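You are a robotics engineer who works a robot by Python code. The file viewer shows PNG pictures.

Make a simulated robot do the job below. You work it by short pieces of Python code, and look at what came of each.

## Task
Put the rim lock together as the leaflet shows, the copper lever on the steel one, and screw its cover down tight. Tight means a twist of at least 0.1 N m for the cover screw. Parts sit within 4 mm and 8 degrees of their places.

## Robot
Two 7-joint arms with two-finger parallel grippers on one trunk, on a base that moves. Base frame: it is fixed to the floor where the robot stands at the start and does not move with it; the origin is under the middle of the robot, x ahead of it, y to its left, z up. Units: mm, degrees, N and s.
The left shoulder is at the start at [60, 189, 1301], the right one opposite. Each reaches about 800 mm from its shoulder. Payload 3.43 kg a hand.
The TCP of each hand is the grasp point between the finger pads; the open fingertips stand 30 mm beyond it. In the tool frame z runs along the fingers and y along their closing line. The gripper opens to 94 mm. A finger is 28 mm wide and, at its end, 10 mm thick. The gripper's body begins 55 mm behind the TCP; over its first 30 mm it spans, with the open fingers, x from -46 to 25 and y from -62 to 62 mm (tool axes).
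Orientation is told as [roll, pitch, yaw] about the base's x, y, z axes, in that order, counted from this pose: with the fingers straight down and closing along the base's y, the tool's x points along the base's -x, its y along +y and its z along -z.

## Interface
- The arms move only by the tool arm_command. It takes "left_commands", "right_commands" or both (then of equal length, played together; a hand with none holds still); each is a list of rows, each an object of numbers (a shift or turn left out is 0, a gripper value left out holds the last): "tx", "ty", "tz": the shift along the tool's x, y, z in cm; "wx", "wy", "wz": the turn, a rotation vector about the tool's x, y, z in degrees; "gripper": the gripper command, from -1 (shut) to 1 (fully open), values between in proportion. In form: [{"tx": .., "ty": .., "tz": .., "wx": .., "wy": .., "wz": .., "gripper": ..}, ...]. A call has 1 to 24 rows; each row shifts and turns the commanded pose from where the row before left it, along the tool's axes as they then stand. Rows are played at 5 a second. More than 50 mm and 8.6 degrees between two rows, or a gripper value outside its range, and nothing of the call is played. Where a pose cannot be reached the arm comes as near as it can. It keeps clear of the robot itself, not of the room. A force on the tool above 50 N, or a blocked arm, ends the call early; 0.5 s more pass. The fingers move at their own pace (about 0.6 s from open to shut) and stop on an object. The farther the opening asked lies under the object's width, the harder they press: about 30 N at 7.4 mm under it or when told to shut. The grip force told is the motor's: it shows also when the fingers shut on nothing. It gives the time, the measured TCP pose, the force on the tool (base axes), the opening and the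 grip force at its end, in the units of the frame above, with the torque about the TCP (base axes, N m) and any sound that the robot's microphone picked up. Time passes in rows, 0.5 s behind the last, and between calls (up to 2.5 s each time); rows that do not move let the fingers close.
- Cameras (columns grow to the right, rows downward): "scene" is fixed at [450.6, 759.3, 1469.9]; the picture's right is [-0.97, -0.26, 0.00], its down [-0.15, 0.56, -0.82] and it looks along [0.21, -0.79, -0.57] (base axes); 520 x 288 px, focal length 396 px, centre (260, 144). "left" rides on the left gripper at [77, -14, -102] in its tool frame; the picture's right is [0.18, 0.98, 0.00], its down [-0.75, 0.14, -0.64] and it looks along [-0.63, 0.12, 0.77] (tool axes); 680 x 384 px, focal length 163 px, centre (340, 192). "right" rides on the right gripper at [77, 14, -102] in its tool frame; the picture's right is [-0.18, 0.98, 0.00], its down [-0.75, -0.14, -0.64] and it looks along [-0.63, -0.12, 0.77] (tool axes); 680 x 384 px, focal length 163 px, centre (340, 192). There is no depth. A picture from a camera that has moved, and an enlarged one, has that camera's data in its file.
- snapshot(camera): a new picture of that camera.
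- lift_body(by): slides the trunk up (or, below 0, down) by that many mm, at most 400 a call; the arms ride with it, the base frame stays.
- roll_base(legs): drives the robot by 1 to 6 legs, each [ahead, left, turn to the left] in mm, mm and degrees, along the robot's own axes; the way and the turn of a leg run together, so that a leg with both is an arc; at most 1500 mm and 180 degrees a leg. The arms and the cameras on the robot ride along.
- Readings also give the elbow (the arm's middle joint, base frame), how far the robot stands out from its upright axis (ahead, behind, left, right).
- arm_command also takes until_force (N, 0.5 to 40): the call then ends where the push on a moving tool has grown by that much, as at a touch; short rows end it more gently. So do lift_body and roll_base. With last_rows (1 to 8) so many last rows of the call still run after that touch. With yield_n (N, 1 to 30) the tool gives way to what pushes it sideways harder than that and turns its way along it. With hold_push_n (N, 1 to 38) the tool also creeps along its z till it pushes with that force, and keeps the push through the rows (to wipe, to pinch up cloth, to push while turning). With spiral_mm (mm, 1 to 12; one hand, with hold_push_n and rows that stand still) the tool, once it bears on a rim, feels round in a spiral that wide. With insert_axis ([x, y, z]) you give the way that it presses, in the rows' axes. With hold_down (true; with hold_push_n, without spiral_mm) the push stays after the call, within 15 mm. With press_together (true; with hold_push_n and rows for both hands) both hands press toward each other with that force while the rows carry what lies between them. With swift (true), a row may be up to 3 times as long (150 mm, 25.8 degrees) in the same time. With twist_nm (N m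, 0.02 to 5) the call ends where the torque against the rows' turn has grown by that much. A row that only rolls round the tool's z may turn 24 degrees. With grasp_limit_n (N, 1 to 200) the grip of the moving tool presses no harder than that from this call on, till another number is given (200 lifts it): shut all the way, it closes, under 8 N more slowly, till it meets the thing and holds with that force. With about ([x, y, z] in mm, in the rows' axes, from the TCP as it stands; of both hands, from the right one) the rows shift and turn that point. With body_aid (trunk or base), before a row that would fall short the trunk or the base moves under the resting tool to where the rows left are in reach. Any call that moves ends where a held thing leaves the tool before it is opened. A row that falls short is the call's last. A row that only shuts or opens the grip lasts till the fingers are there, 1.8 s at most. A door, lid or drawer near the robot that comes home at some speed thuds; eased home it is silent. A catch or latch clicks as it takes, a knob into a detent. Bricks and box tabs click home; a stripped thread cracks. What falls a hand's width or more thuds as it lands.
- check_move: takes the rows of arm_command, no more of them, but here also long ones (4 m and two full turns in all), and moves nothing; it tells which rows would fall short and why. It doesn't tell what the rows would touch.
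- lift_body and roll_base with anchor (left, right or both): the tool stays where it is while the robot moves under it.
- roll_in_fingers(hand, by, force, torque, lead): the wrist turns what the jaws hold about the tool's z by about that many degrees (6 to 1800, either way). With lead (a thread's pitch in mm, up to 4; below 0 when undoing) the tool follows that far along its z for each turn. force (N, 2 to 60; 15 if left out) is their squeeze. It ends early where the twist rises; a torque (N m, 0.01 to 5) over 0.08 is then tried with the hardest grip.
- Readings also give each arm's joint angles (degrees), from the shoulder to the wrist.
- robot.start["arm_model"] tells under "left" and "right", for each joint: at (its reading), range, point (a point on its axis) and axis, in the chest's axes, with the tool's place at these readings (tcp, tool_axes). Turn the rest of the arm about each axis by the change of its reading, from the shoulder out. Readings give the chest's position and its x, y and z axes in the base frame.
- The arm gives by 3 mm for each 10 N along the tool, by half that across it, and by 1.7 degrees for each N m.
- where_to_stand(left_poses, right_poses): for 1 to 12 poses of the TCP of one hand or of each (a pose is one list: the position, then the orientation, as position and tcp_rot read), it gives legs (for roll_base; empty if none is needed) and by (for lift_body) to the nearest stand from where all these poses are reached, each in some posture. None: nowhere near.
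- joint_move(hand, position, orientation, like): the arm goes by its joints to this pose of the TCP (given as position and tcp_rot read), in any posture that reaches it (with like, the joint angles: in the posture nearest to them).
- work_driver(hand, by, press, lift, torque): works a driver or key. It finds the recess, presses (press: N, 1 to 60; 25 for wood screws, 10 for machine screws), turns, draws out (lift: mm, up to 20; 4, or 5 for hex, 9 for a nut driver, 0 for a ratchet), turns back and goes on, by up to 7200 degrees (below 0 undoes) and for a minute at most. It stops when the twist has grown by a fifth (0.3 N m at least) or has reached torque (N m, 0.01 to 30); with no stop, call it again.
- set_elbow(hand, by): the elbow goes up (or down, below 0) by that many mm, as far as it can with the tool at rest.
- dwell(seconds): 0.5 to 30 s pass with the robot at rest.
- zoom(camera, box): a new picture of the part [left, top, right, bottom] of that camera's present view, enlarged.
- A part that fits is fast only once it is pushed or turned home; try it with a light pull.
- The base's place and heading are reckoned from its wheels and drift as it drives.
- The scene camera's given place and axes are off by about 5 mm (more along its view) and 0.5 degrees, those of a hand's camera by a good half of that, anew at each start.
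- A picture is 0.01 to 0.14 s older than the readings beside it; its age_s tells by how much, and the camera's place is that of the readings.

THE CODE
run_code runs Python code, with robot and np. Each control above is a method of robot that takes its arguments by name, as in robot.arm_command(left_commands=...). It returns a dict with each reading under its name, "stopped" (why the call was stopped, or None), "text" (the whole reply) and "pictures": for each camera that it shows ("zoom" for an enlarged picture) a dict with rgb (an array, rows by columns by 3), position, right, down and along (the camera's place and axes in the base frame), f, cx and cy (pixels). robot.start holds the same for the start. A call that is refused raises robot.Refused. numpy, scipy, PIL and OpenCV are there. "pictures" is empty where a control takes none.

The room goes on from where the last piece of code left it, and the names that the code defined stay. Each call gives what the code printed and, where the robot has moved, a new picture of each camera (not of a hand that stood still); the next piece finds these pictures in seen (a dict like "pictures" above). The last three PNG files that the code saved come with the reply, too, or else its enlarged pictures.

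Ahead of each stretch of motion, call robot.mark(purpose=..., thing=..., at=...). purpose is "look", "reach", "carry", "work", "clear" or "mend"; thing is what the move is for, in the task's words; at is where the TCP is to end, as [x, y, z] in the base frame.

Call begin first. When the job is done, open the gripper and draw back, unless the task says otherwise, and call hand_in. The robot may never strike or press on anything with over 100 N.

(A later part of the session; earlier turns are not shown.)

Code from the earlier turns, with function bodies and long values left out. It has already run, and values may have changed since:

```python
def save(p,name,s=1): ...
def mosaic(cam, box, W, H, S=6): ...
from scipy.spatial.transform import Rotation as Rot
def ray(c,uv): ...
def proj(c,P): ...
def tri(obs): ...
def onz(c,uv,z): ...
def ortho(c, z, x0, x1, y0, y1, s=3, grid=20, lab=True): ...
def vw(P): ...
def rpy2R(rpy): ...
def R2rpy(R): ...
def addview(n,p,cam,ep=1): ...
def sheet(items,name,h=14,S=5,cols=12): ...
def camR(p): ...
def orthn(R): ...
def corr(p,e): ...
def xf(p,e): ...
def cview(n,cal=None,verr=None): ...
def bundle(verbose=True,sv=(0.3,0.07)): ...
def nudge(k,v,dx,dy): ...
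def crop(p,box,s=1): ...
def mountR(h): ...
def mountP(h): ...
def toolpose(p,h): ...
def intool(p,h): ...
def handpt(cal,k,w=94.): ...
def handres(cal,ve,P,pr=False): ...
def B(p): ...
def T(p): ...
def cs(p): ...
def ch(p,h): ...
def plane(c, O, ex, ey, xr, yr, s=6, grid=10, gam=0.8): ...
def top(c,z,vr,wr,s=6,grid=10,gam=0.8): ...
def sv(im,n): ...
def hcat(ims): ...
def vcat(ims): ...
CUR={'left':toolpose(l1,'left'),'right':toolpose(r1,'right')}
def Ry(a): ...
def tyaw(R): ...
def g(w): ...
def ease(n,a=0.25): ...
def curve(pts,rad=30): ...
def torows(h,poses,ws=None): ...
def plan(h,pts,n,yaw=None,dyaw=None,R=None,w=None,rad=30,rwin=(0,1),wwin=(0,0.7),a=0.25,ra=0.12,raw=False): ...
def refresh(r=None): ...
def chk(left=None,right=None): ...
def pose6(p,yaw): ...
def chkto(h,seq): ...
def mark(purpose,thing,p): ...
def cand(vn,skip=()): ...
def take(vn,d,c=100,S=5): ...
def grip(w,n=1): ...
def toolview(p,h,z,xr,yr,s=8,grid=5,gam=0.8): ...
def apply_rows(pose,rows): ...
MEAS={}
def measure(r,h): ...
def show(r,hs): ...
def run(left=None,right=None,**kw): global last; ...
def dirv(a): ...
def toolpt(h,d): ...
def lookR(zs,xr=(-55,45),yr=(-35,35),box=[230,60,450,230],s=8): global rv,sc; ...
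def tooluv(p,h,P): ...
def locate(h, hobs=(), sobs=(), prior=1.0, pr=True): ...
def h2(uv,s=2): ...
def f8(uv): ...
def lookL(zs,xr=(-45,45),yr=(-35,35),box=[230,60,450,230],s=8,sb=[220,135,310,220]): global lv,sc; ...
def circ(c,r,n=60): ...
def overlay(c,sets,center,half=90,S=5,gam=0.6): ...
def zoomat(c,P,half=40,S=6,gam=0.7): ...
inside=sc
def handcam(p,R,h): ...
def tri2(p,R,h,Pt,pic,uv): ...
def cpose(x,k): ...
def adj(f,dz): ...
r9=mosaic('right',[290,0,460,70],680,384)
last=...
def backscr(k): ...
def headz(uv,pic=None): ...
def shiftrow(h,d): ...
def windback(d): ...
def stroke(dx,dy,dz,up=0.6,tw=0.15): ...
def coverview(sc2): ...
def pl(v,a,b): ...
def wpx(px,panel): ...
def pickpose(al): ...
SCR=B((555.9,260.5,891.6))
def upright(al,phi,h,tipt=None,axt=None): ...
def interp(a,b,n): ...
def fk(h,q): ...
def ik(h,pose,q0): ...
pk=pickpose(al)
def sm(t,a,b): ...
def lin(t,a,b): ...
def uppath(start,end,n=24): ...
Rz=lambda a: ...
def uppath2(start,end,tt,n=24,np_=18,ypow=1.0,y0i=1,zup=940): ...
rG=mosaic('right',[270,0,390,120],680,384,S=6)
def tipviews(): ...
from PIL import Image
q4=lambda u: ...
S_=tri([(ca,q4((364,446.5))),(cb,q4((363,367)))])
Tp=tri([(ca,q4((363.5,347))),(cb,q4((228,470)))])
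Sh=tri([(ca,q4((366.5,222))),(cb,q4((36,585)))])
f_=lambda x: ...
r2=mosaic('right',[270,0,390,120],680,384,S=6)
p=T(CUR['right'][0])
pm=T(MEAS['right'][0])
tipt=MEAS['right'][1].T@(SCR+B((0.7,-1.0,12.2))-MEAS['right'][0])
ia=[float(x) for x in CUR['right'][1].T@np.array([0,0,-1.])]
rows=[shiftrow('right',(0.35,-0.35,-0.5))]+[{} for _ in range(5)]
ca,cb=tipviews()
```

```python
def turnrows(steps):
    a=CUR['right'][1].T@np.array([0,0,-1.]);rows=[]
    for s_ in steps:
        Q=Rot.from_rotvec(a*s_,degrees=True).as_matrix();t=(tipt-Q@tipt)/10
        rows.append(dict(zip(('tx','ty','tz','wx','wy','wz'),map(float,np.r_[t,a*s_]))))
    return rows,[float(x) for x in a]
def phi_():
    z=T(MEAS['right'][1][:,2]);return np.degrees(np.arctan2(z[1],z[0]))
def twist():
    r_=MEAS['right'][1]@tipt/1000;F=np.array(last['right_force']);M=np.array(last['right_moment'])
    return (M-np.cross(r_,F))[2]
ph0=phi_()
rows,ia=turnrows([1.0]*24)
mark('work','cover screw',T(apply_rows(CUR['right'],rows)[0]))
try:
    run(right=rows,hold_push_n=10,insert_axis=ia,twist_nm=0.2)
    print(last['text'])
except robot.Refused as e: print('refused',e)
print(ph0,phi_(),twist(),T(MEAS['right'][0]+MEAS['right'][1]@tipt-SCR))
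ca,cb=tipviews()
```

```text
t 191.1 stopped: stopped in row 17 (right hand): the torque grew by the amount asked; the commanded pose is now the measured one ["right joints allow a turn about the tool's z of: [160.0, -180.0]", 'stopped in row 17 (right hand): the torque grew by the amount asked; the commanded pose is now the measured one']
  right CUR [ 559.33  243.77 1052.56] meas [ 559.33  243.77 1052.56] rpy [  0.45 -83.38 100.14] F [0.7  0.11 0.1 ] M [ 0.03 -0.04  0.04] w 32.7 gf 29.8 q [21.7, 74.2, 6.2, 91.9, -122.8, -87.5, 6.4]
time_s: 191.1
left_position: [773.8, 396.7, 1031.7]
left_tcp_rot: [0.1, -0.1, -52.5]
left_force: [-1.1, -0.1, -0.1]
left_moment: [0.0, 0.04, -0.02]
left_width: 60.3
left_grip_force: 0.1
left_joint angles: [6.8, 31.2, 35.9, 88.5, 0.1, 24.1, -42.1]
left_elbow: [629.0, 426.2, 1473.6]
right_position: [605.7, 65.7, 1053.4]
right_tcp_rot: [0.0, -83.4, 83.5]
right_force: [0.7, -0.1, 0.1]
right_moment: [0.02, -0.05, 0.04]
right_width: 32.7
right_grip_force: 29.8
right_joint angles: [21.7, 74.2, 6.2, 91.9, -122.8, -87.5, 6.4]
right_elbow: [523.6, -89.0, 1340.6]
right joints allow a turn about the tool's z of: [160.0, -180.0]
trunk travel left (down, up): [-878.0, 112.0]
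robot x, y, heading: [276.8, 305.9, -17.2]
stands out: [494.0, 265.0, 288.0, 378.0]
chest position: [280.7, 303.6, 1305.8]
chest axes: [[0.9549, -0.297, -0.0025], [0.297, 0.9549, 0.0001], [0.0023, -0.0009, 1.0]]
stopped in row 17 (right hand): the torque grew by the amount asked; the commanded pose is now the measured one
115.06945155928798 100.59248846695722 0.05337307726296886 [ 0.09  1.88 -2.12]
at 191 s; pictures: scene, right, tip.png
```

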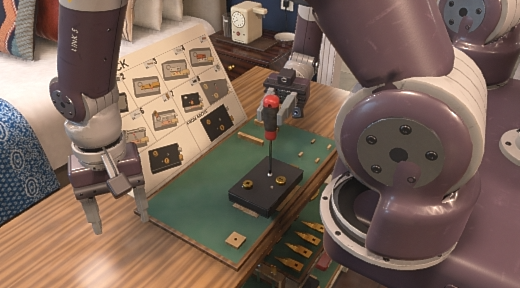

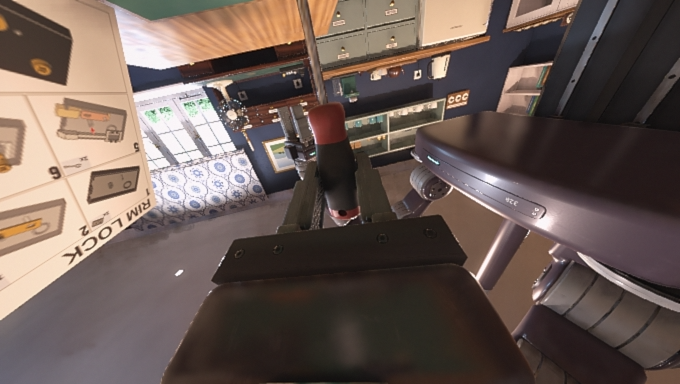

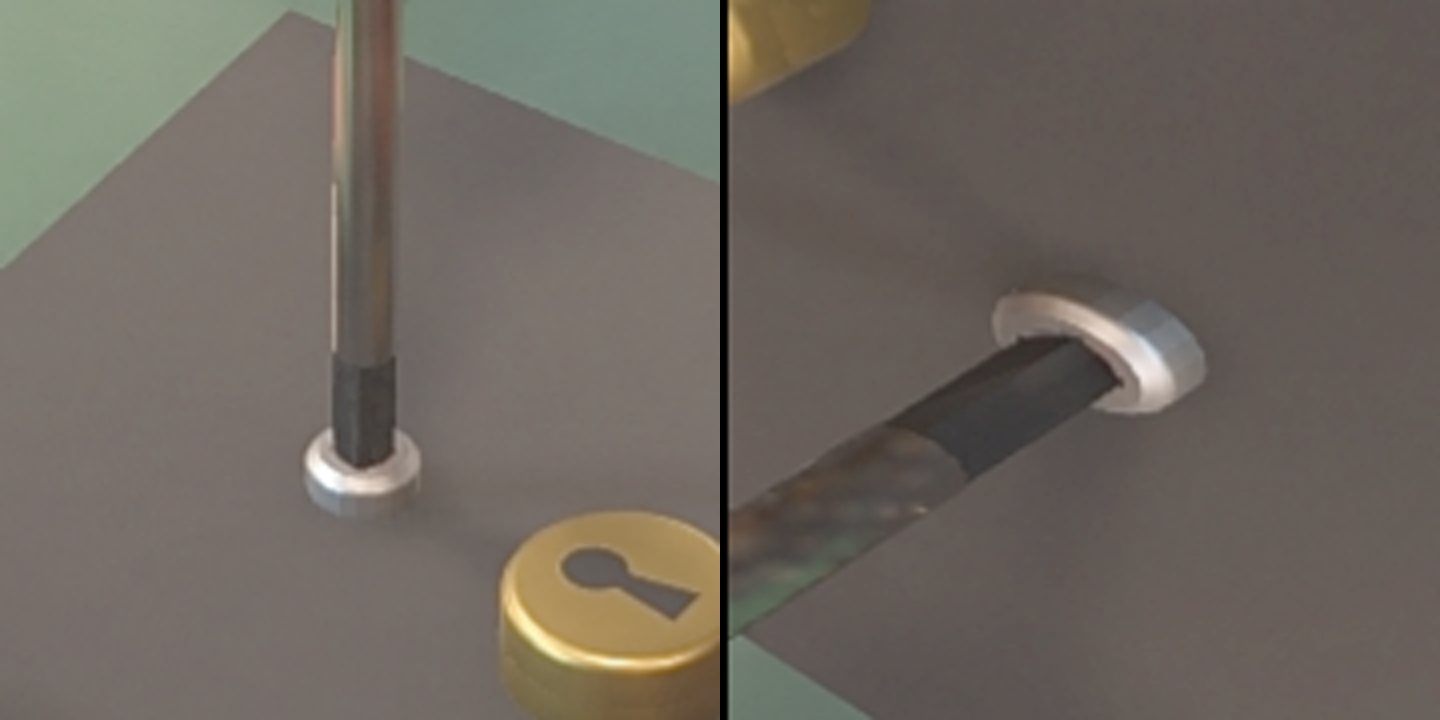

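```python
ph1=phi_()
rows,ia=turnrows([0,0,0,0.4]+[0.8]*14)
rows[0]=shiftrow('right',(0,-0.3,-0.8))
mark('work','cover screw',T(apply_rows(CUR['right'],rows)[0]))
run(right=rows,hold_push_n=11,insert_axis=ia,twist_nm=0.28)
print([l for l in last['text'].split('\n') if 'sound' in l or 'right_m' in l or 'right_f' in l or 'heard' in l])
print(ph1,phi_(),twist(),T(MEAS['right'][0]+MEAS['right'][1]@tipt-SCR))
ca,cb=tipviews()
r2=mosaic('right',[270,0,390,120],680,384,S=6)
Image.fromarray(np.hstack([rG['rgb'],r2['rgb']])).save('r.png')
m=mosaic('scene',[220,135,310,220],520,288,S=6);save(m,'sc.png',2)
```

```text
t 197.0 stopped: stopped in row 17 (right hand): the torque grew by the amount asked; the commanded pose is now the measured one ["right joints allow a turn about the tool's z of: [170.0, -170.0]", 'stopped in row 17 (right hand): the torque grew by the amount asked; the commanded pose is now the measured one']
  right CUR [ 555.94  242.84 1052.88] meas [ 555.94  242.84 1052.88] rpy [ -1.09 -83.9   92.61] F [-0.91  0.24  0.  ] M [-0.08  0.11  0.03] w 32.7 gf 30.1 q [24.4, 71.9, 9.4, 97.1, -116.0, -84.7, 1.2]
['right_force: [-0.8, 0.5, 0.0]', 'right_moment: [-0.04, 0.13, 0.03]']
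100.59248846695722 91.51697115237714 0.011373023407614327 [ 0.1   2.74 -1.62]
at 197 s; pictures: scene, right, tip.png, r.png, sc.png
```

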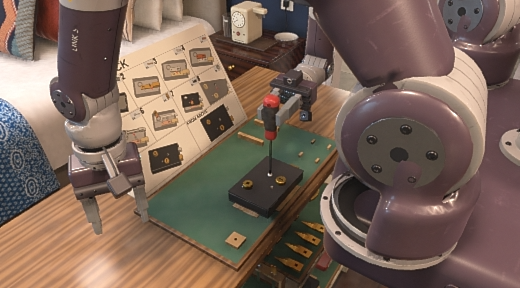

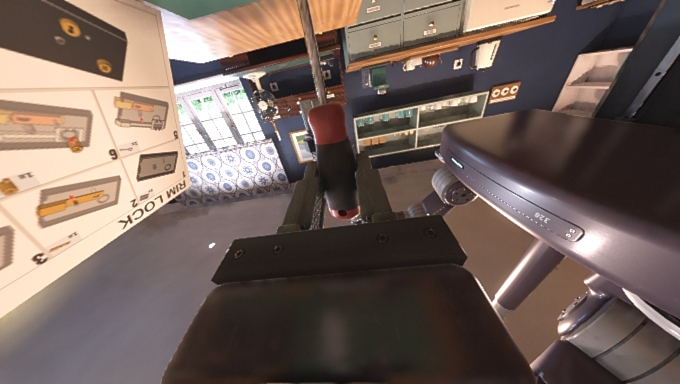

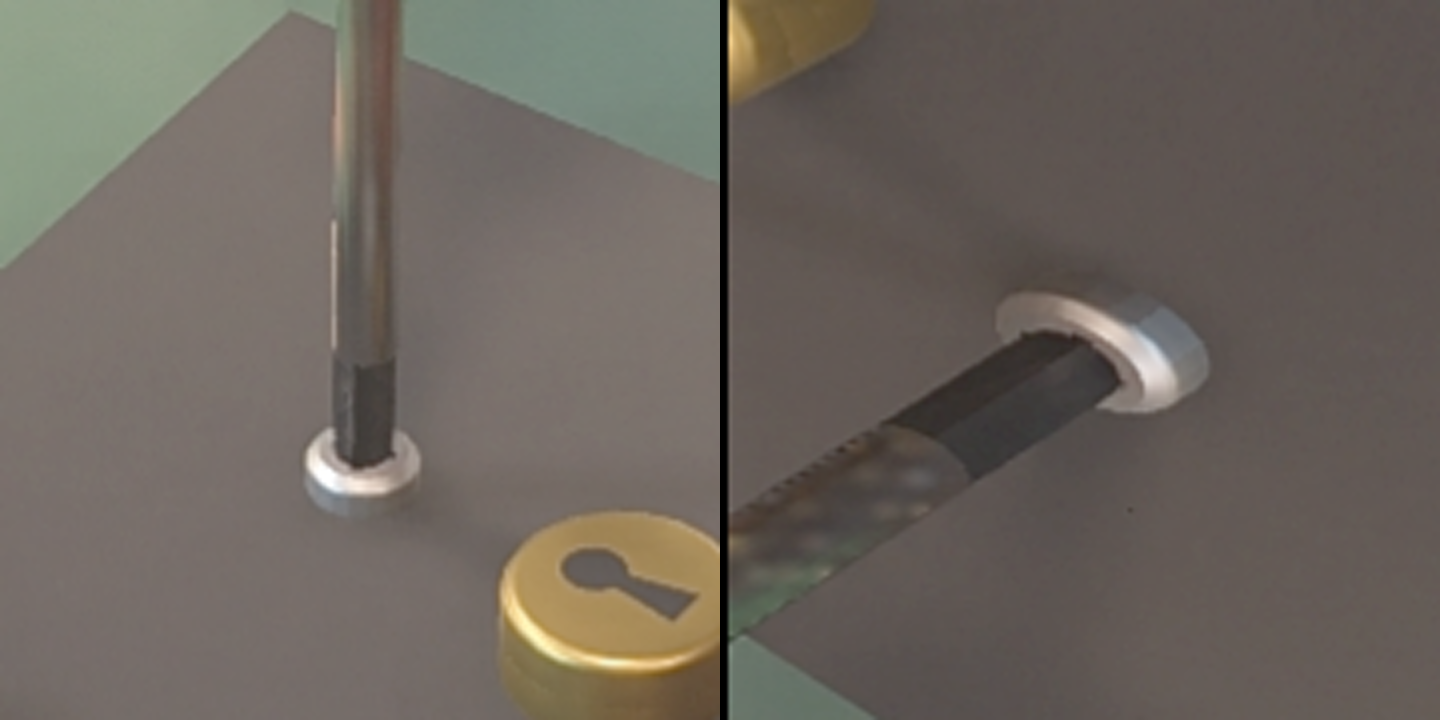

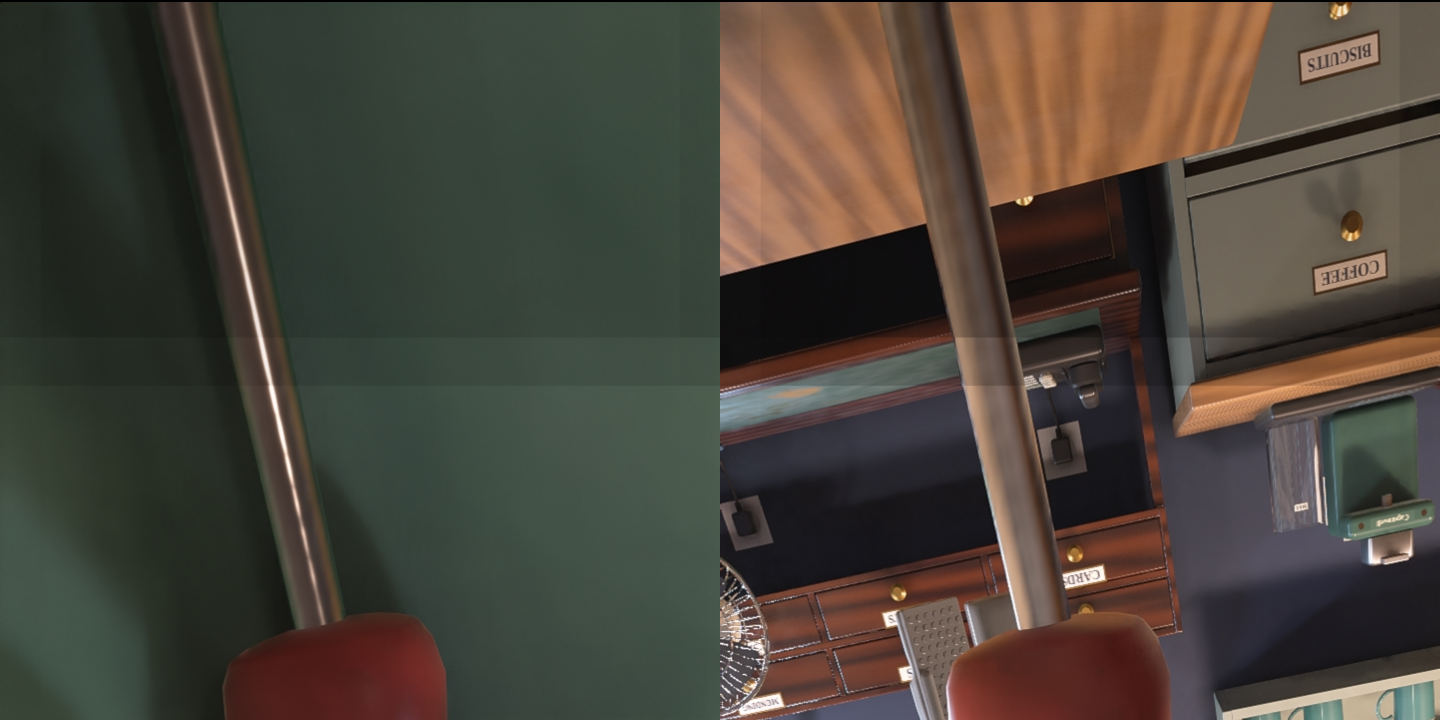

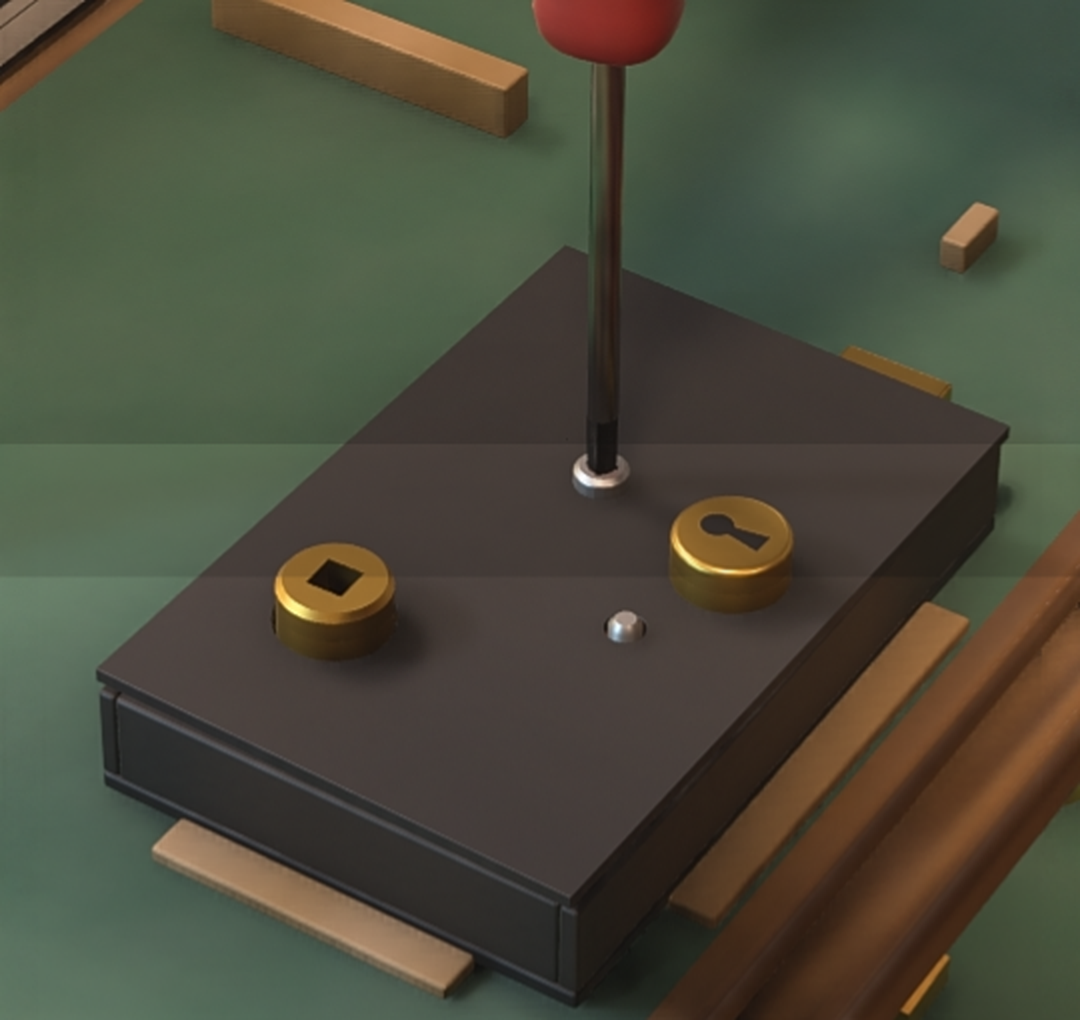

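```python
tip2=MEAS['right'][1].T@(SCR+[0,0,-2.0]-MEAS['right'][0]);print(tip2,tipt)
def downpath(start,end,tt,n=24,np_=20,ypow=1.0,zup=940):
    p1,R1=start;p0,R0_=end
    y0=np.degrees(np.arctan2(*T(R0_[:,1])[[1,0]]));y1=np.degrees(np.arctan2(*T(R1[:,1])[[1,0]]));dy=(y1-y0+180)%360-180
    e=Rot.from_matrix(R0_.T@Rz(-dy)@R1).as_rotvec()
    t0,t1=T(p0+R0_@tt),T(p1+R1@tt)
    c=curve([B(t1),B((t1[0],t1[1],zup)),B((t0[0],t0[1],zup)),B(t0)],40)
    u=ease(n,0.15)
    up_=1-np.r_[np.zeros(n-np_-1),ease(np_,0.15),1];uy=np.clip(1-np.r_[0,0,ease(n-3,0.15),1],0,1)**ypow
    out=[]
    for a,b1,b2 in zip(u,up_,uy):
        R=Rz(dy*b2)@R0_@Rot.from_rotvec(e*b1).as_matrix();out.append((c(a)-R@tt,R))
    return out
lay=(pk[0]+[0,0,5.],pk[1])
for ypow in (1.0,0.9,0.8):
    P=downpath(CUR['right'],lay,tip2,ypow=ypow)
    q=np.array(last['right_joint angles']);pr=CUR['right'];o=[];mx=0
    for p in P:
        q,e=ik('right',p,q);o.append(q[4:6].round(0).astype(int).tolist());mx=max(mx,np.degrees(Rot.from_matrix(pr[1].T@p[1]).magnitude()));pr=p
    print(ypow,round(mx,1),o[10:],q.round(0));chk(right=torows('right',P))
for p in downpath(CUR['right'],lay,tip2,ypow=0.9): print(T(p[0]).round(0),T(p[0]+p[1]@tip2).round(0),T(p[0]+p[1]@np.array([-46,0,13.])).round(0))
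```

```text
[160.48  -0.1   34.9 ] [159.81  -0.28  37.58]
1.0 6.8 [[-36, -52], [-28, -44], [-21, -34], [-14, -24], [-7, -14], [15, -5], [-23, 7], [-13, 16], [-8, 24], [-4, 31], [-1, 39], [1, 45], [1, 47], [1, 47]] [-27.  89.   1.  45.   1.  47.  22.]
every row is in reach
0.9 7.1 [[-40, -52], [-31, -43], [-25, -34], [-19, -24], [-13, -14], [-2, -4], [-18, 6], [-11, 15], [-7, 23], [-4, 31], [-1, 39], [1, 45], [2, 47], [2, 47]] [-27.  92.  -5.  49.   2.  47.  22.]
every row is in reach
0.8 7.6 [[-44, -51], [-36, -43], [-29, -34], [-24, -24], [-21, -15], [-20, -5], [-8, 5], [-8, 14], [-6, 22], [-3, 31], [-1, 39], [1, 45], [2, 47], [2, 47]] [-27.  94. -10.  52.   2.  47.  22.]
every row is in reach
[ 556.  243. 1055.] [556. 260. 892.] [ 555.  261. 1100.]
[ 556.  243. 1062.] [556. 260. 899.] [ 555.  261. 1107.]
[ 556.  243. 1072.] [556. 260. 909.] [ 555.  261. 1117.]
[ 555.  247. 1084.] [556. 261. 920.] [ 556.  266. 1128.]
[ 554.  262. 1094.] [555. 266. 930.] [ 557.  283. 1137.]
[ 556.  285. 1100.] [554. 276. 936.] [ 560.  309. 1141.]
[ 559.  309. 1102.] [553. 287. 939.] [ 566.  336. 1140.]
[ 564.  333. 1100.] [552. 298. 940.] [ 574.  362. 1136.]
[ 570.  355. 1096.] [550. 309. 940.] [ 584.  387. 1130.]
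[ 579.  376. 1092.] [549. 320. 940.] [ 596.  409. 1122.]
[ 589.  396. 1086.] [548. 332. 940.] [ 610.  429. 1113.]
[ 599.  413. 1079.] [547. 343. 940.] [ 625.  447. 1102.]
[ 611.  429. 1071.] [545. 354. 940.] [ 640.  461. 1091.]
[ 623.  442. 1062.] [544. 366. 940.] [ 656.  473. 1078.]
[ 636.  453. 1052.] [543. 377. 940.] [ 672.  482. 1064.]
[ 648.  461. 1040.] [541. 388. 938.] [ 687.  488. 1048.]
[ 660.  467. 1024.] [540. 399. 934.] [ 701.  490. 1029.]
[ 671.  467. 1005.] [539. 407. 927.] [ 714.  487. 1005.]
[681. 462. 982.] [539. 411. 916.] [725. 478. 978.]
[689. 451. 958.] [539. 412. 905.] [735. 463. 950.]
[696. 438. 933.] [539. 412. 894.] [742. 446. 922.]
[700. 427. 914.] [539. 412. 884.] [745. 431. 899.]
[701. 422. 903.] [539. 412. 877.] [746. 425. 888.]
[701. 422. 901.] [539. 412. 874.] [746. 425. 885.]
at 197 s; pictures: scene
```

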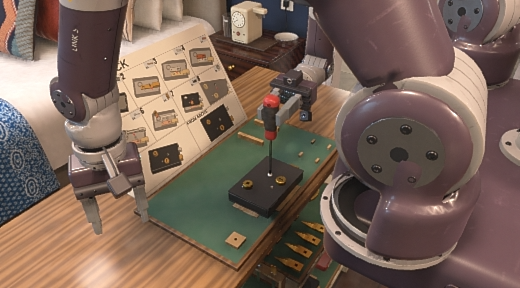

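```python
P=downpath(CUR['right'],lay,tip2,ypow=0.82);rows=torows('right',P)
t=robot.check_move(right_commands=rows)['text'];print(t)
if t.startswith('every row'):
    mark('carry','screwdriver',T(pk[0]))
    run(right=rows)
    if not last['stopped'] and np.linalg.norm(CUR['right'][0]-lay[0])<3:
        run(right=[shiftrow('right',(0,0,-d)) for d in (1.5,1.5,1,1,0.8,0.8,0.6)],until_force=2.5)
    m=mosaic('scene',[130,120,310,250],520,288,S=6);save(m,'sc.png',1);scD=cs(m)
```

```text
every row is in reach
t 202.7 stopped: None ["right joints allow a turn about the tool's z of: [150.0, -190.0]"]
  right CUR [700.8  421.85 901.19] meas [701.41 421.62 902.05] rpy [0.47 2.77 3.25] F [-0.13 -0.25 -1.3 ] M [-0.   -0.02 -0.02] w 32.6 gf 30.1 q [-26.3, 91.1, -7.2, 54.0, 1.9, 44.4, 21.6]
t 204.5 stopped: stopped in row 7 (right hand): the force on the tool changed by as much as was asked; the commanded pose now lies on the row's line, as far along as the tool got ["right joints allow a turn about the tool's z of: [150.0, -190.0]", "stopped in row 7 (right hand): the force on the tool changed by as much as was asked; the commanded pose now lies on the row's line, as far along as the tool got"]
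  right CUR [700.98 421.35 895.97] meas [700.98 421.35 895.97] rpy [0.27 2.77 3.22] F [0.26 0.18 0.8 ] M [-0.02 -0.03 -0.04] w 32.6 gf 29.5 q [-26.2, 92.2, -7.3, 52.7, 1.9, 44.6, 21.6]
at 205 s; pictures: scene, right, sc.png
```

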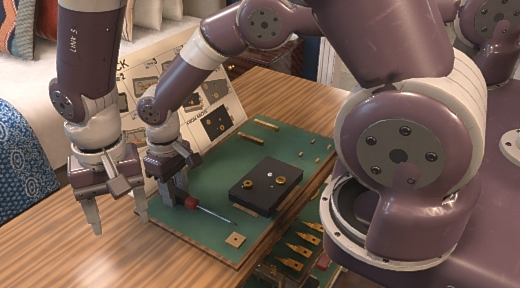

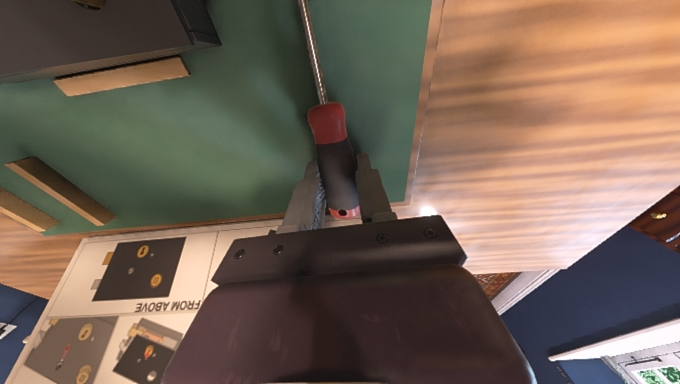

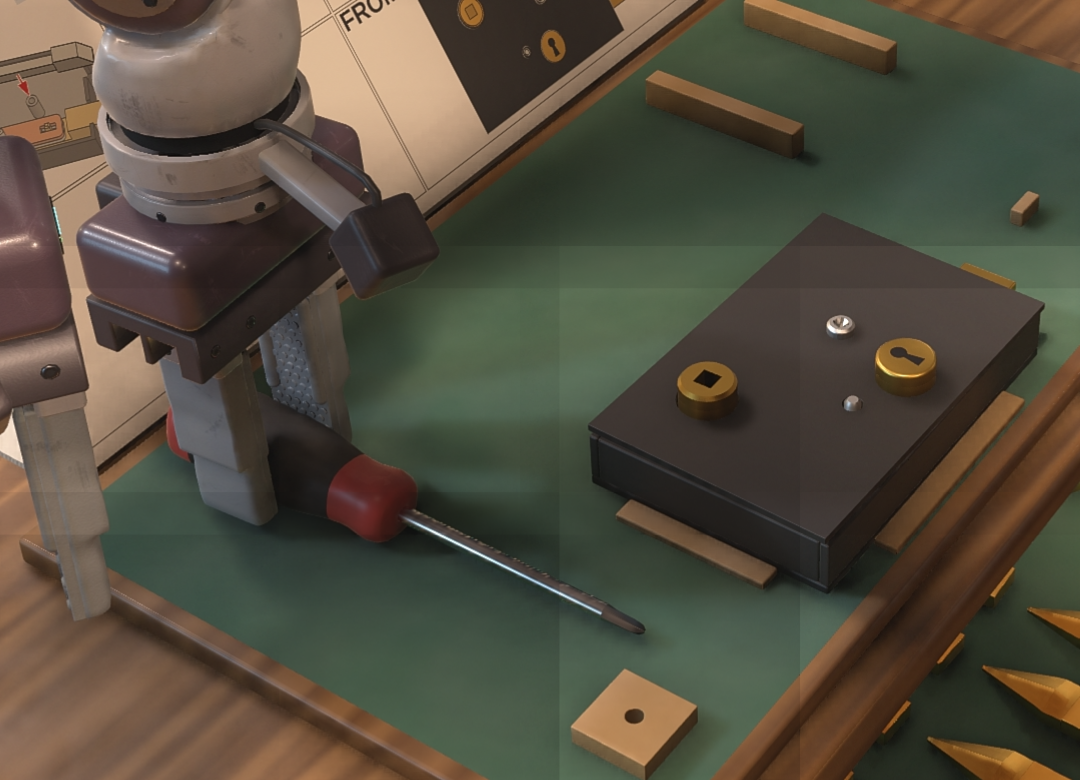

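```python
p=T(CUR['right'][0]);tgt=(660,385,1035)
mark('clear','screwdriver',tgt)
mv=plan('right',[p+[0,0,75],tgt],10,w=94,wwin=(0.45,1),rad=35)
rows=grip(50,2)+mv
t=robot.check_move(right_commands=rows)['text'];print(t)
if t.startswith('every row'):
    run(right=rows)
    m=mosaic('scene',[130,120,310,250],520,288,S=6);save(m,'sc.png',1);scF=cs(m)
    cr=ch(last['pictures']['right'],'right') if last['pictures'].get('right') else ch(robot.snapshot(camera='right')['pictures']['right'],'right')
    u=proj(cr,SCR);print(u)
    x0,y0=int(max(0,u[0]-90)),int(max(0,u[1]-60))
    r=mosaic('right',[x0,y0,x0+200,y0+130],680,384,S=6);save(r,'r.png',1)
    ca,cb=tipviews()
```

```text
every row is in reach
t 207.6 stopped: None ["right joints allow a turn about the tool's z of: [150.0, -190.0]"]
  right CUR [ 660.11  384.84 1035.35] meas [ 660.37  384.48 1036.15] rpy [0.12 2.84 3.21] F [-0.72  0.62 -0.3 ] M [0.02 0.01 0.04] w 93.9 gf 0.1 q [-24.6, 59.2, -1.4, 86.6, 1.9, 38.0, 19.8]
[224.59  57.63]
at 208 s; pictures: scene, right, sc.png, r.png, tip.png
```

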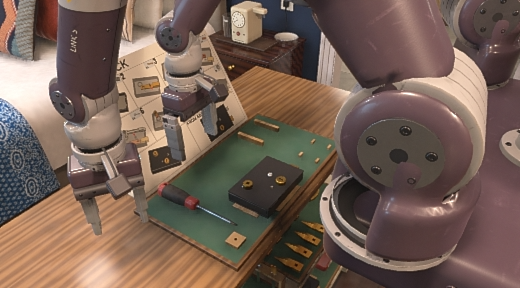

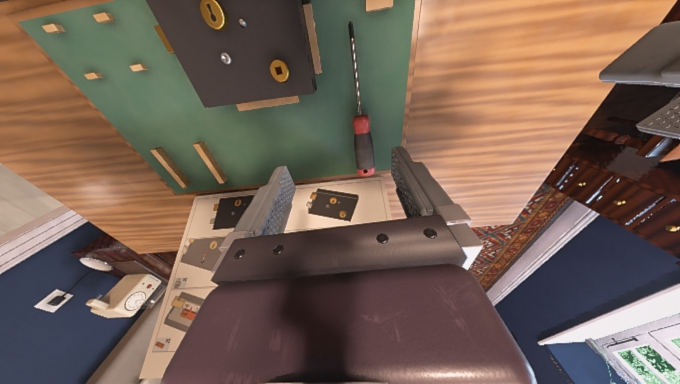

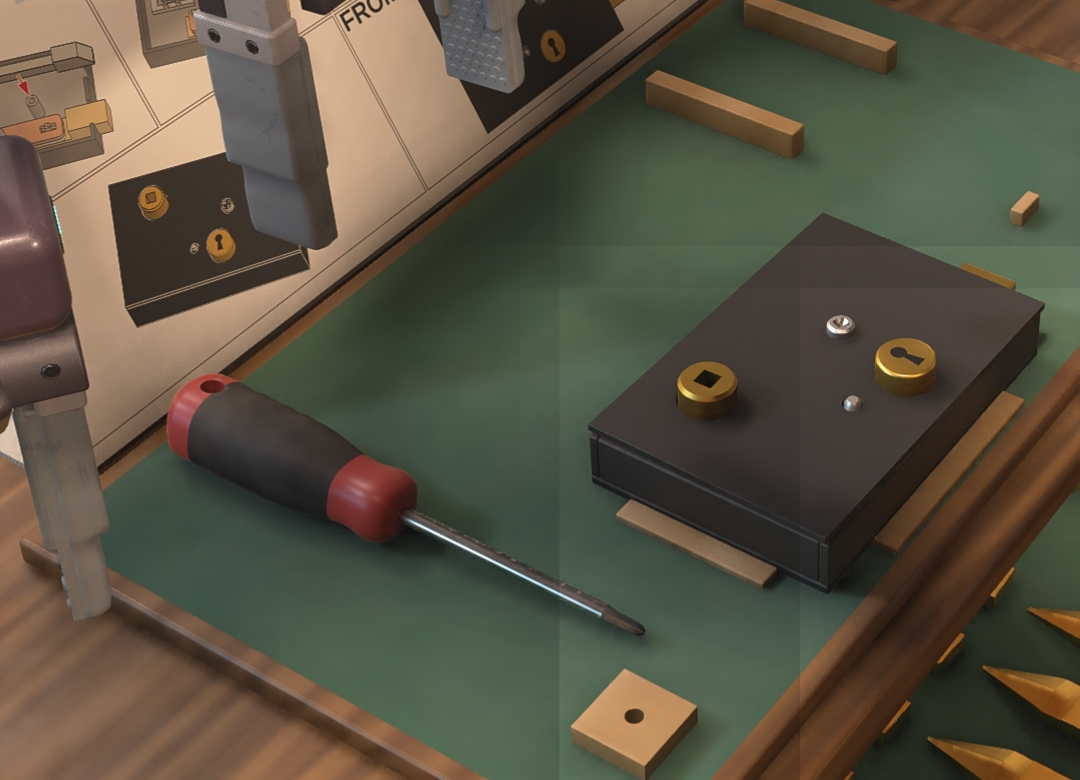

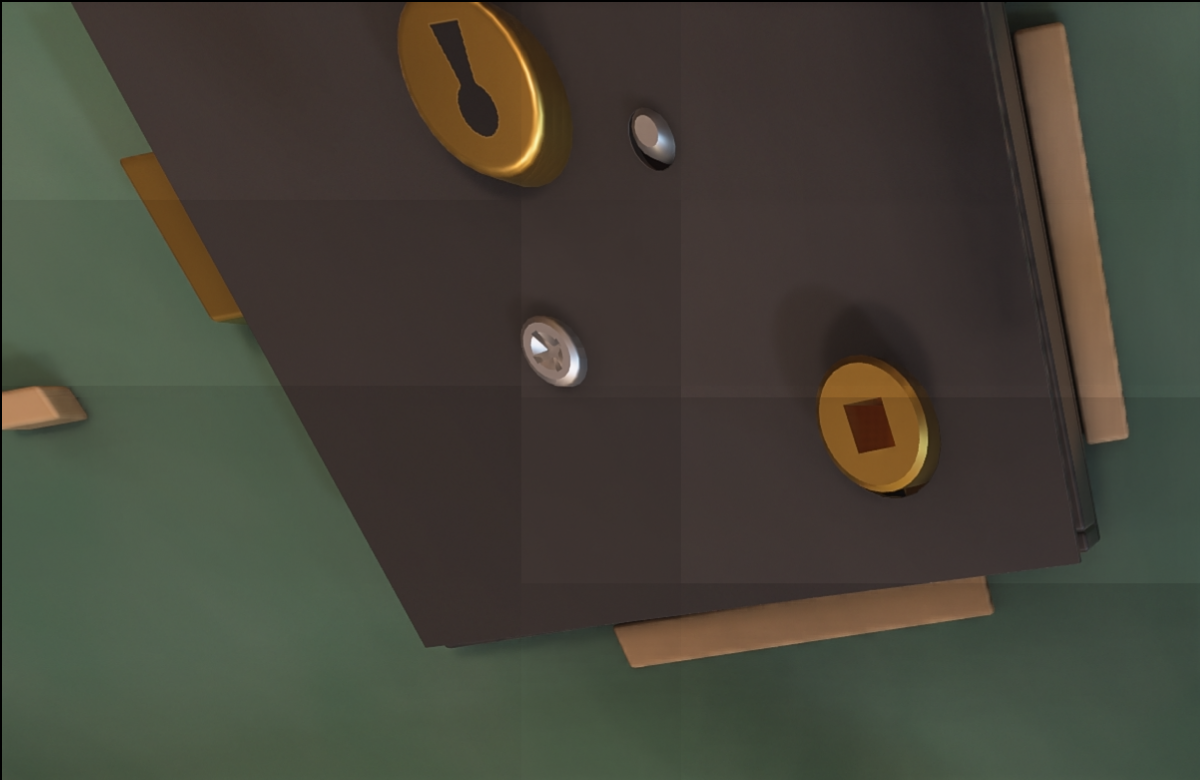

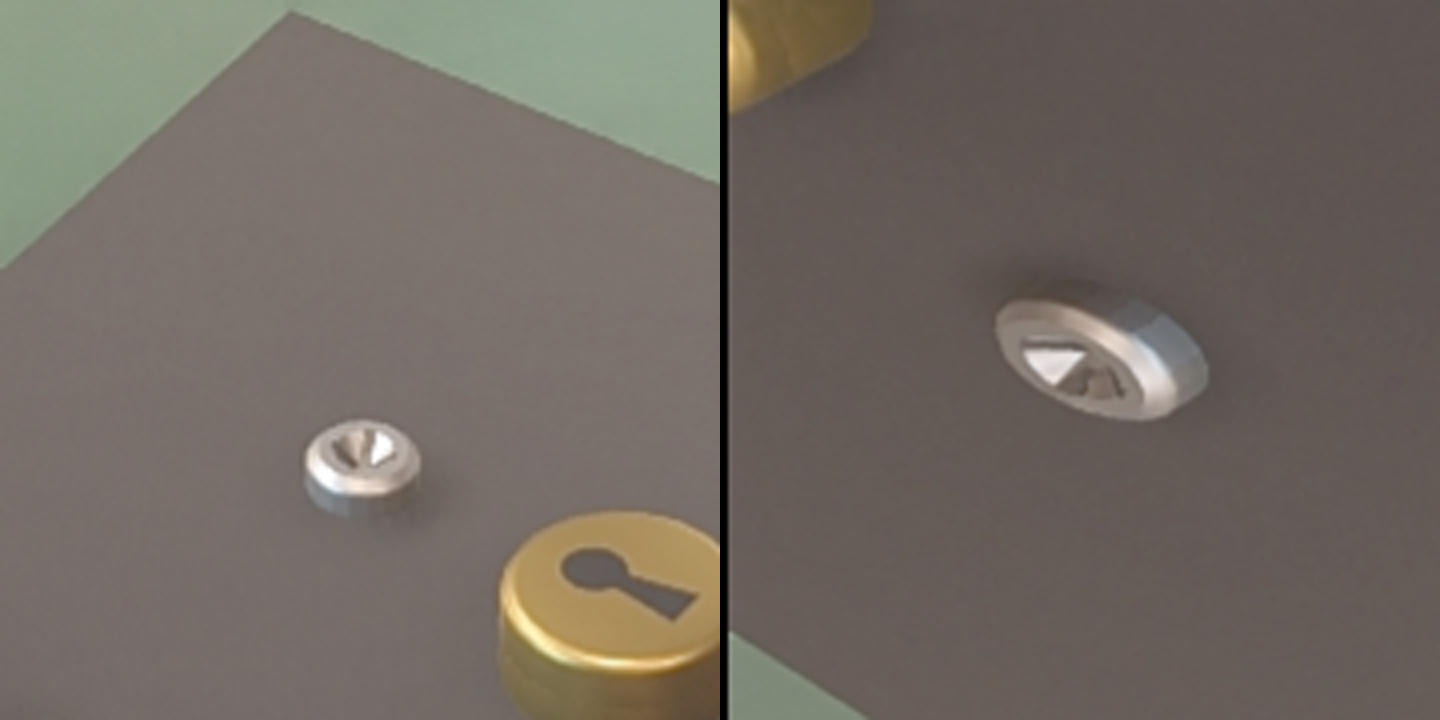

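```python
cF=ch(r,'right')
for uv in [(121,160),(213,321),(240,320),(152,152),(426,646),(1081,562)]:
    print(uv,[T(onz(cF,uv,z)).round(1) for z in (887,882,878)])
print(T(np.array(cF['position'])))
pics=[(k,v['rgb'].shape,T(np.array(v['position'])).round(0).tolist()) for k,v in list(globals().items()) if isinstance(v,dict) and 'rgb' in v and 'position' in v]
for x in pics: print(x)
m=mosaic('scene',[150,50,255,160],520,288,S=6);save(m,'leaf.png',2)
import os;print(os.getcwd(),os.listdir('.'))
```

```text
(121, 160) [array([519.6, 194.5, 887. ]), array([518.4, 190.5, 882. ]), array([517.4, 187.3, 878. ])]
(213, 321) [array([542.6, 194.2, 887. ]), array([541.8, 190.2, 882. ]), array([541.1, 187.1, 878. ])]
(240, 320) [array([543.1, 199.7, 887. ]), array([542.3, 195.8, 882. ]), array([541.7, 192.7, 878. ])]
(152, 152) [array([519.4, 201. , 887. ]), array([518.2, 197.2, 882. ]), array([517.2, 194.1, 878. ])]
(426, 646) [array([602.2, 199.9, 887. ]), array([602.5, 196. , 882. ]), array([602.8, 193. , 878. ])]
(1081, 562) [array([605.4, 356.6, 887. ]), array([605.8, 355.8, 882. ]), array([606.2, 355.2, 878. ])]
[ 583.56  395.75 1141.06]
('z1', (288, 520, 3), [204.0, 859.0, 1470.0])
('z2', (288, 520, 3), [204.0, 859.0, 1470.0])
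('leaf', (1140, 1140, 3), [204.0, 859.0, 1470.0])
('mat', (1050, 1290, 3), [204.0, 859.0, 1470.0])
('l0', (1020, 1500, 3), [236.0, 412.0, 1220.0])
('r0', (510, 1200, 3), [272.0, 17.0, 1220.0])
('rr', (600, 1290, 3), [272.0, 17.0, 1220.0])
('ll', (660, 1260, 3), [236.0, 412.0, 1220.0])
('sg', (960, 960, 3), [204.0, 859.0, 1470.0])
('r', (780, 1200, 3), [588.0, 395.0, 1142.0])
('r1', (1080, 1590, 3), [440.0, 313.0, 1220.0])
('l1', (1200, 1560, 3), [523.0, 698.0, 1220.0])
('lf', (780, 1680, 3), [523.0, 698.0, 1220.0])
('rf', (930, 1710, 3), [440.0, 313.0, 1220.0])
('s1', (1530, 2040, 3), [204.0, 859.0, 1470.0])
('s1a', (1030, 700, 3), [204.0, 859.0, 1470.0])
('s1b', (750, 640, 3), [204.0, 859.0, 1470.0])
('l2', (1470, 2280, 3), [683.0, 485.0, 1039.0])
('s2', (1050, 1410, 3), [204.0, 859.0, 1470.0])
('r2', (720, 720, 3), [545.0, 134.0, 986.0])
('l3', (1200, 1020, 3), [684.0, 485.0, 1001.0])
('l4', (1260, 2100, 3), [515.0, 301.0, 1037.0])
('s4', (480, 540, 3), [204.0, 859.0, 1470.0])
('l5', (1260, 2100, 3), [516.0, 300.0, 1004.0])
('l5b', (840, 1440, 3), [516.0, 300.0, 1004.0])
('r3', (1380, 1980, 3), [771.0, 358.0, 1014.0])
('s3', (294, 522, 3), [204.0, 859.0, 1470.0])
('r3L', (1200, 960, 3), [771.0, 358.0, 1014.0])
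('r4', (720, 840, 3), [770.0, 360.0, 994.0])
('rv', (1380, 1320, 3), [629.0, 432.0, 1051.0])
('sc', (630, 1020, 3), [204.0, 859.0, 1470.0])
('r5', (1500, 3840, 3), [571.0, 216.0, 1015.0])
('c', (180, 180, 3), [547.0, 641.0, 1140.0])
('r6', (1440, 2280, 3), [573.0, 63.0, 1020.0])
('lv', (480, 720, 3), [499.0, 204.0, 1022.0])
('l7', (1440, 2340, 3), [666.0, 428.0, 1040.0])
('cl', (840, 840, 3), [547.0, 641.0, 1140.0])
('l8', (420, 690, 3), [497.0, 306.0, 1014.0])
('r8', (1536, 1000, 3), [657.0, 167.0, 1038.0])
('inside', (510, 540, 3), [204.0, 859.0, 1470.0])
('s', (288, 520, 3), [204.0, 859.0, 1470.0])
('r9', (420, 1020, 3), [521.0, 174.0, 1104.0])
('covered', (720, 600, 3), [204.0, 859.0, 1470.0])
('sc2', (510, 540, 3), [204.0, 859.0, 1470.0])
('recess_pic', (480, 720, 3), [499.0, 204.0, 1022.0])
('m', (780, 1080, 3), [204.0, 859.0, 1470.0])
('scG', (780, 960, 3), [190.0, 860.0, 1474.0])
('rG', (720, 720, 3), [628.0, 432.0, 1001.0])
('cG', (720, 720, 3), [624.0, 433.0, 1000.0])
('scU', (600, 540, 3), [190.0, 860.0, 1474.0])
('ca', (180, 180, 3), [190.0, 860.0, 1474.0])
('cb', (180, 180, 3), [546.0, 642.0, 1139.0])
('l', (840, 840, 3), [548.0, 642.0, 1136.0])
('scD', (780, 1080, 3), [190.0, 860.0, 1474.0])
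('scF', (780, 1080, 3), [190.0, 860.0, 1474.0])
('cr', (384, 680, 3), [584.0, 396.0, 1141.0])
('cF', (780, 1200, 3), [584.0, 396.0, 1141.0])
/workdir/runs/start0 ['now.json', '.link', 'r.png', 'leaf.png', '.new', 'a.png', '.mark', 'c.png', 'sc.png', '.shown', 'l.png', 'printed.txt', 'pics', 'b.png', 'tip.png']
at 208 s; pictures: leaf.png
```

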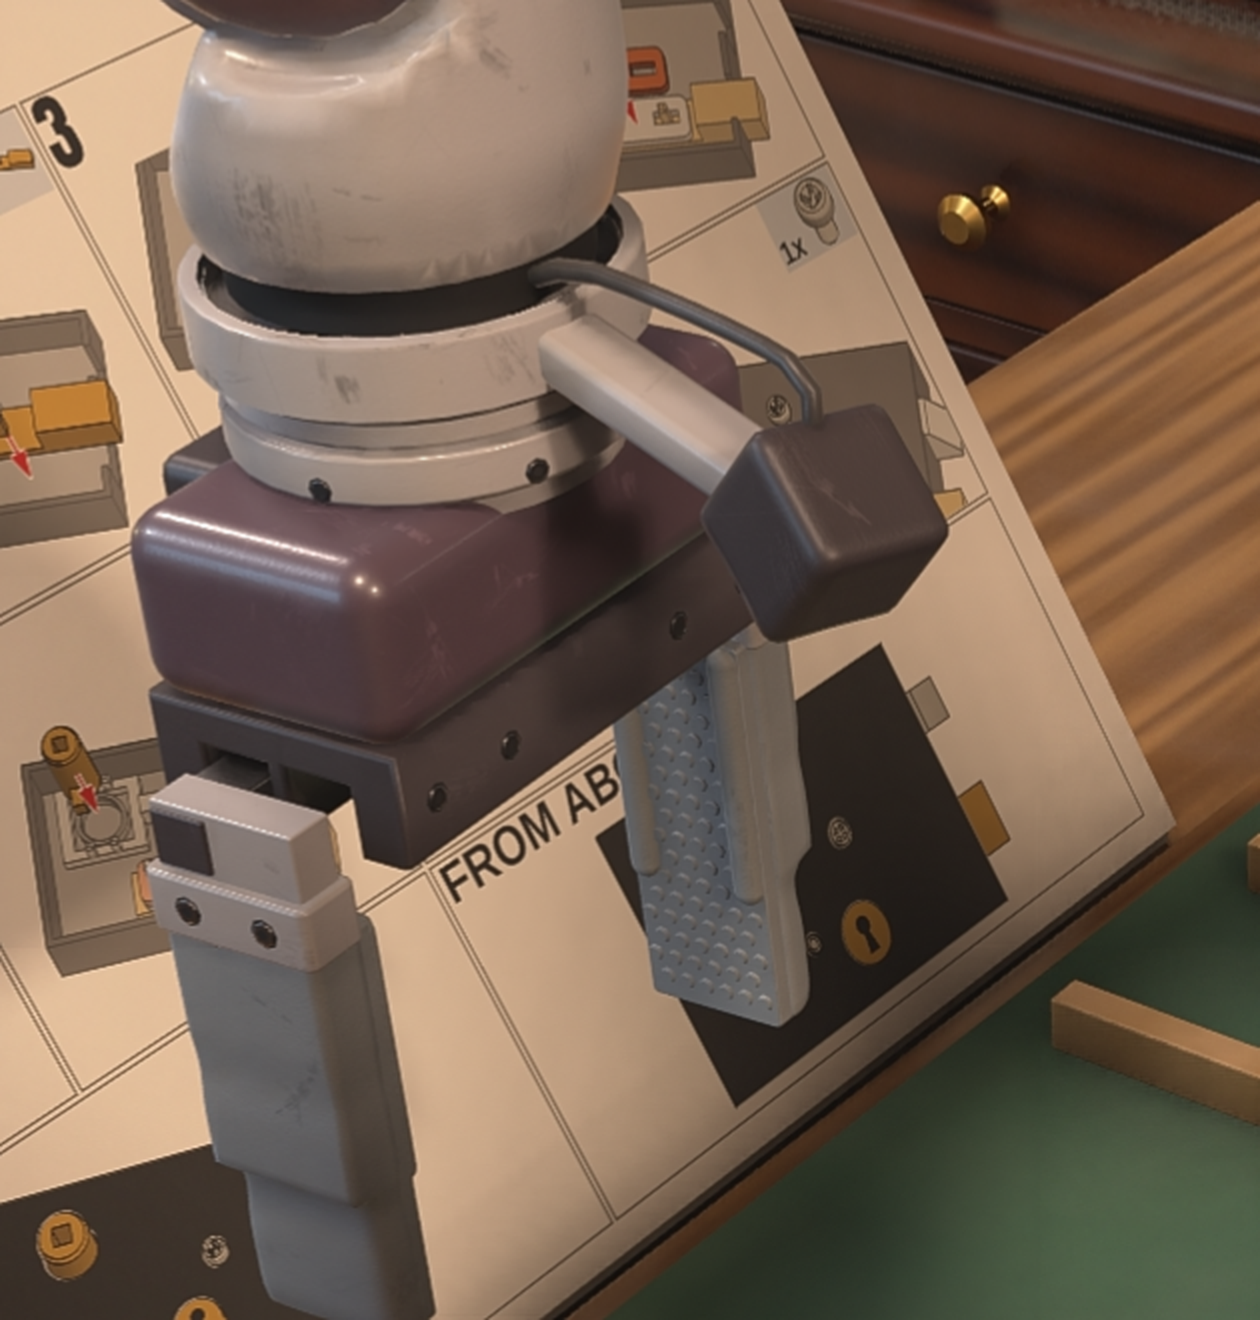

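```python
save(r9,'a.png',1);save(inside,'b.png',2)
```

```text
at 208 s; pictures: a.png, b.png
```

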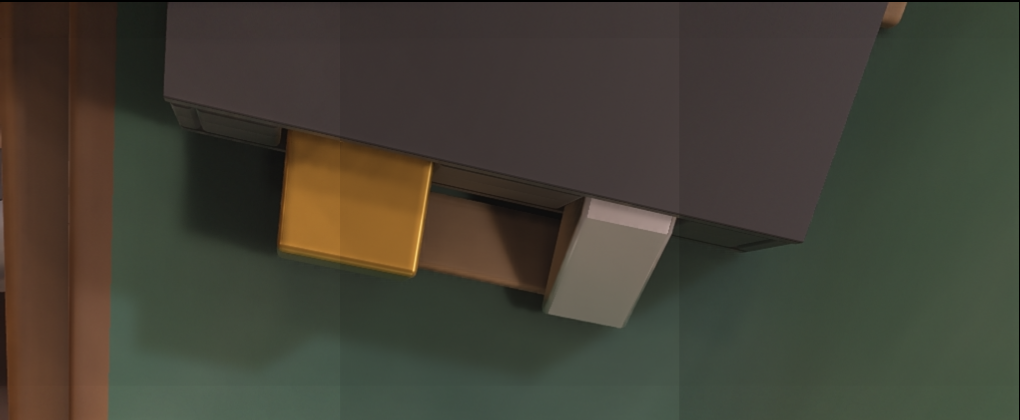

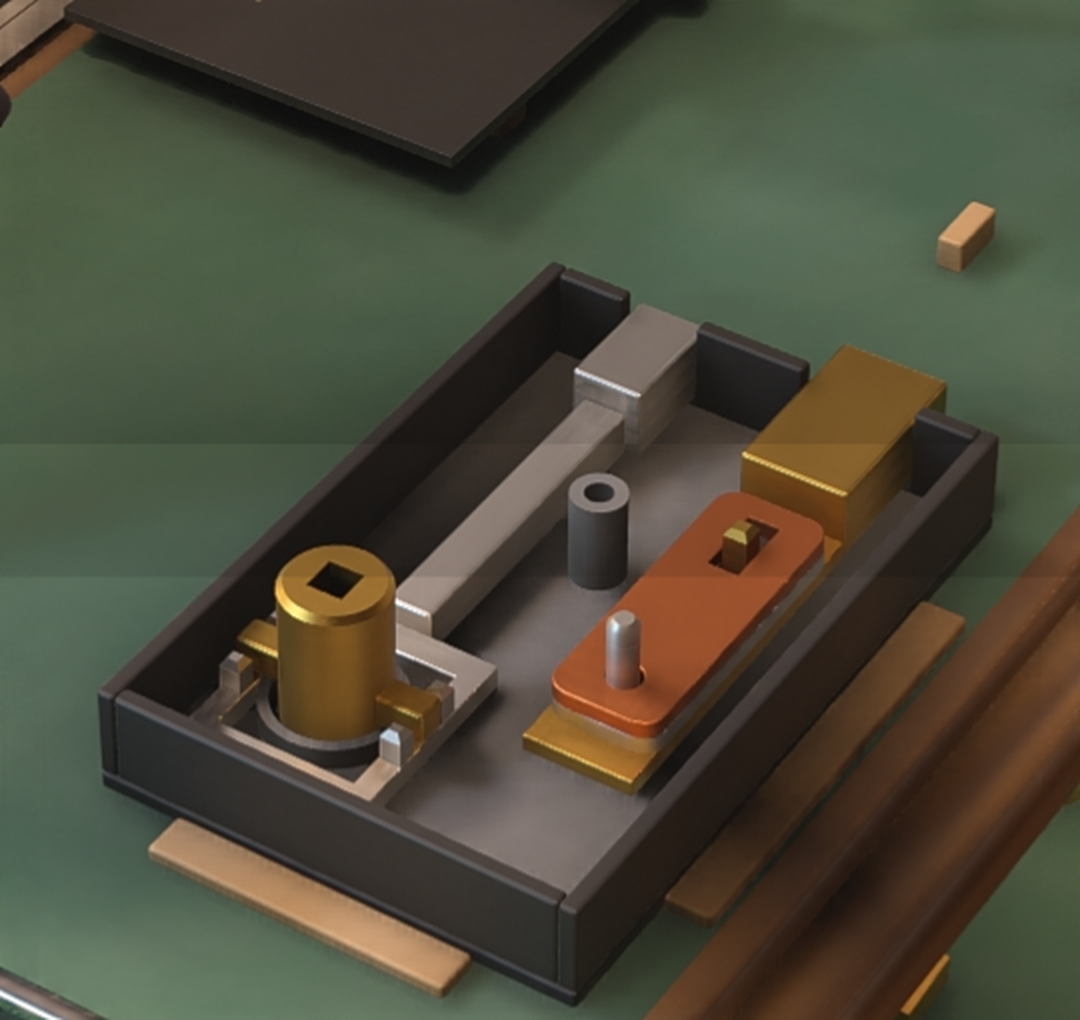

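Request:
hand_in()

```text
Handed in.
```

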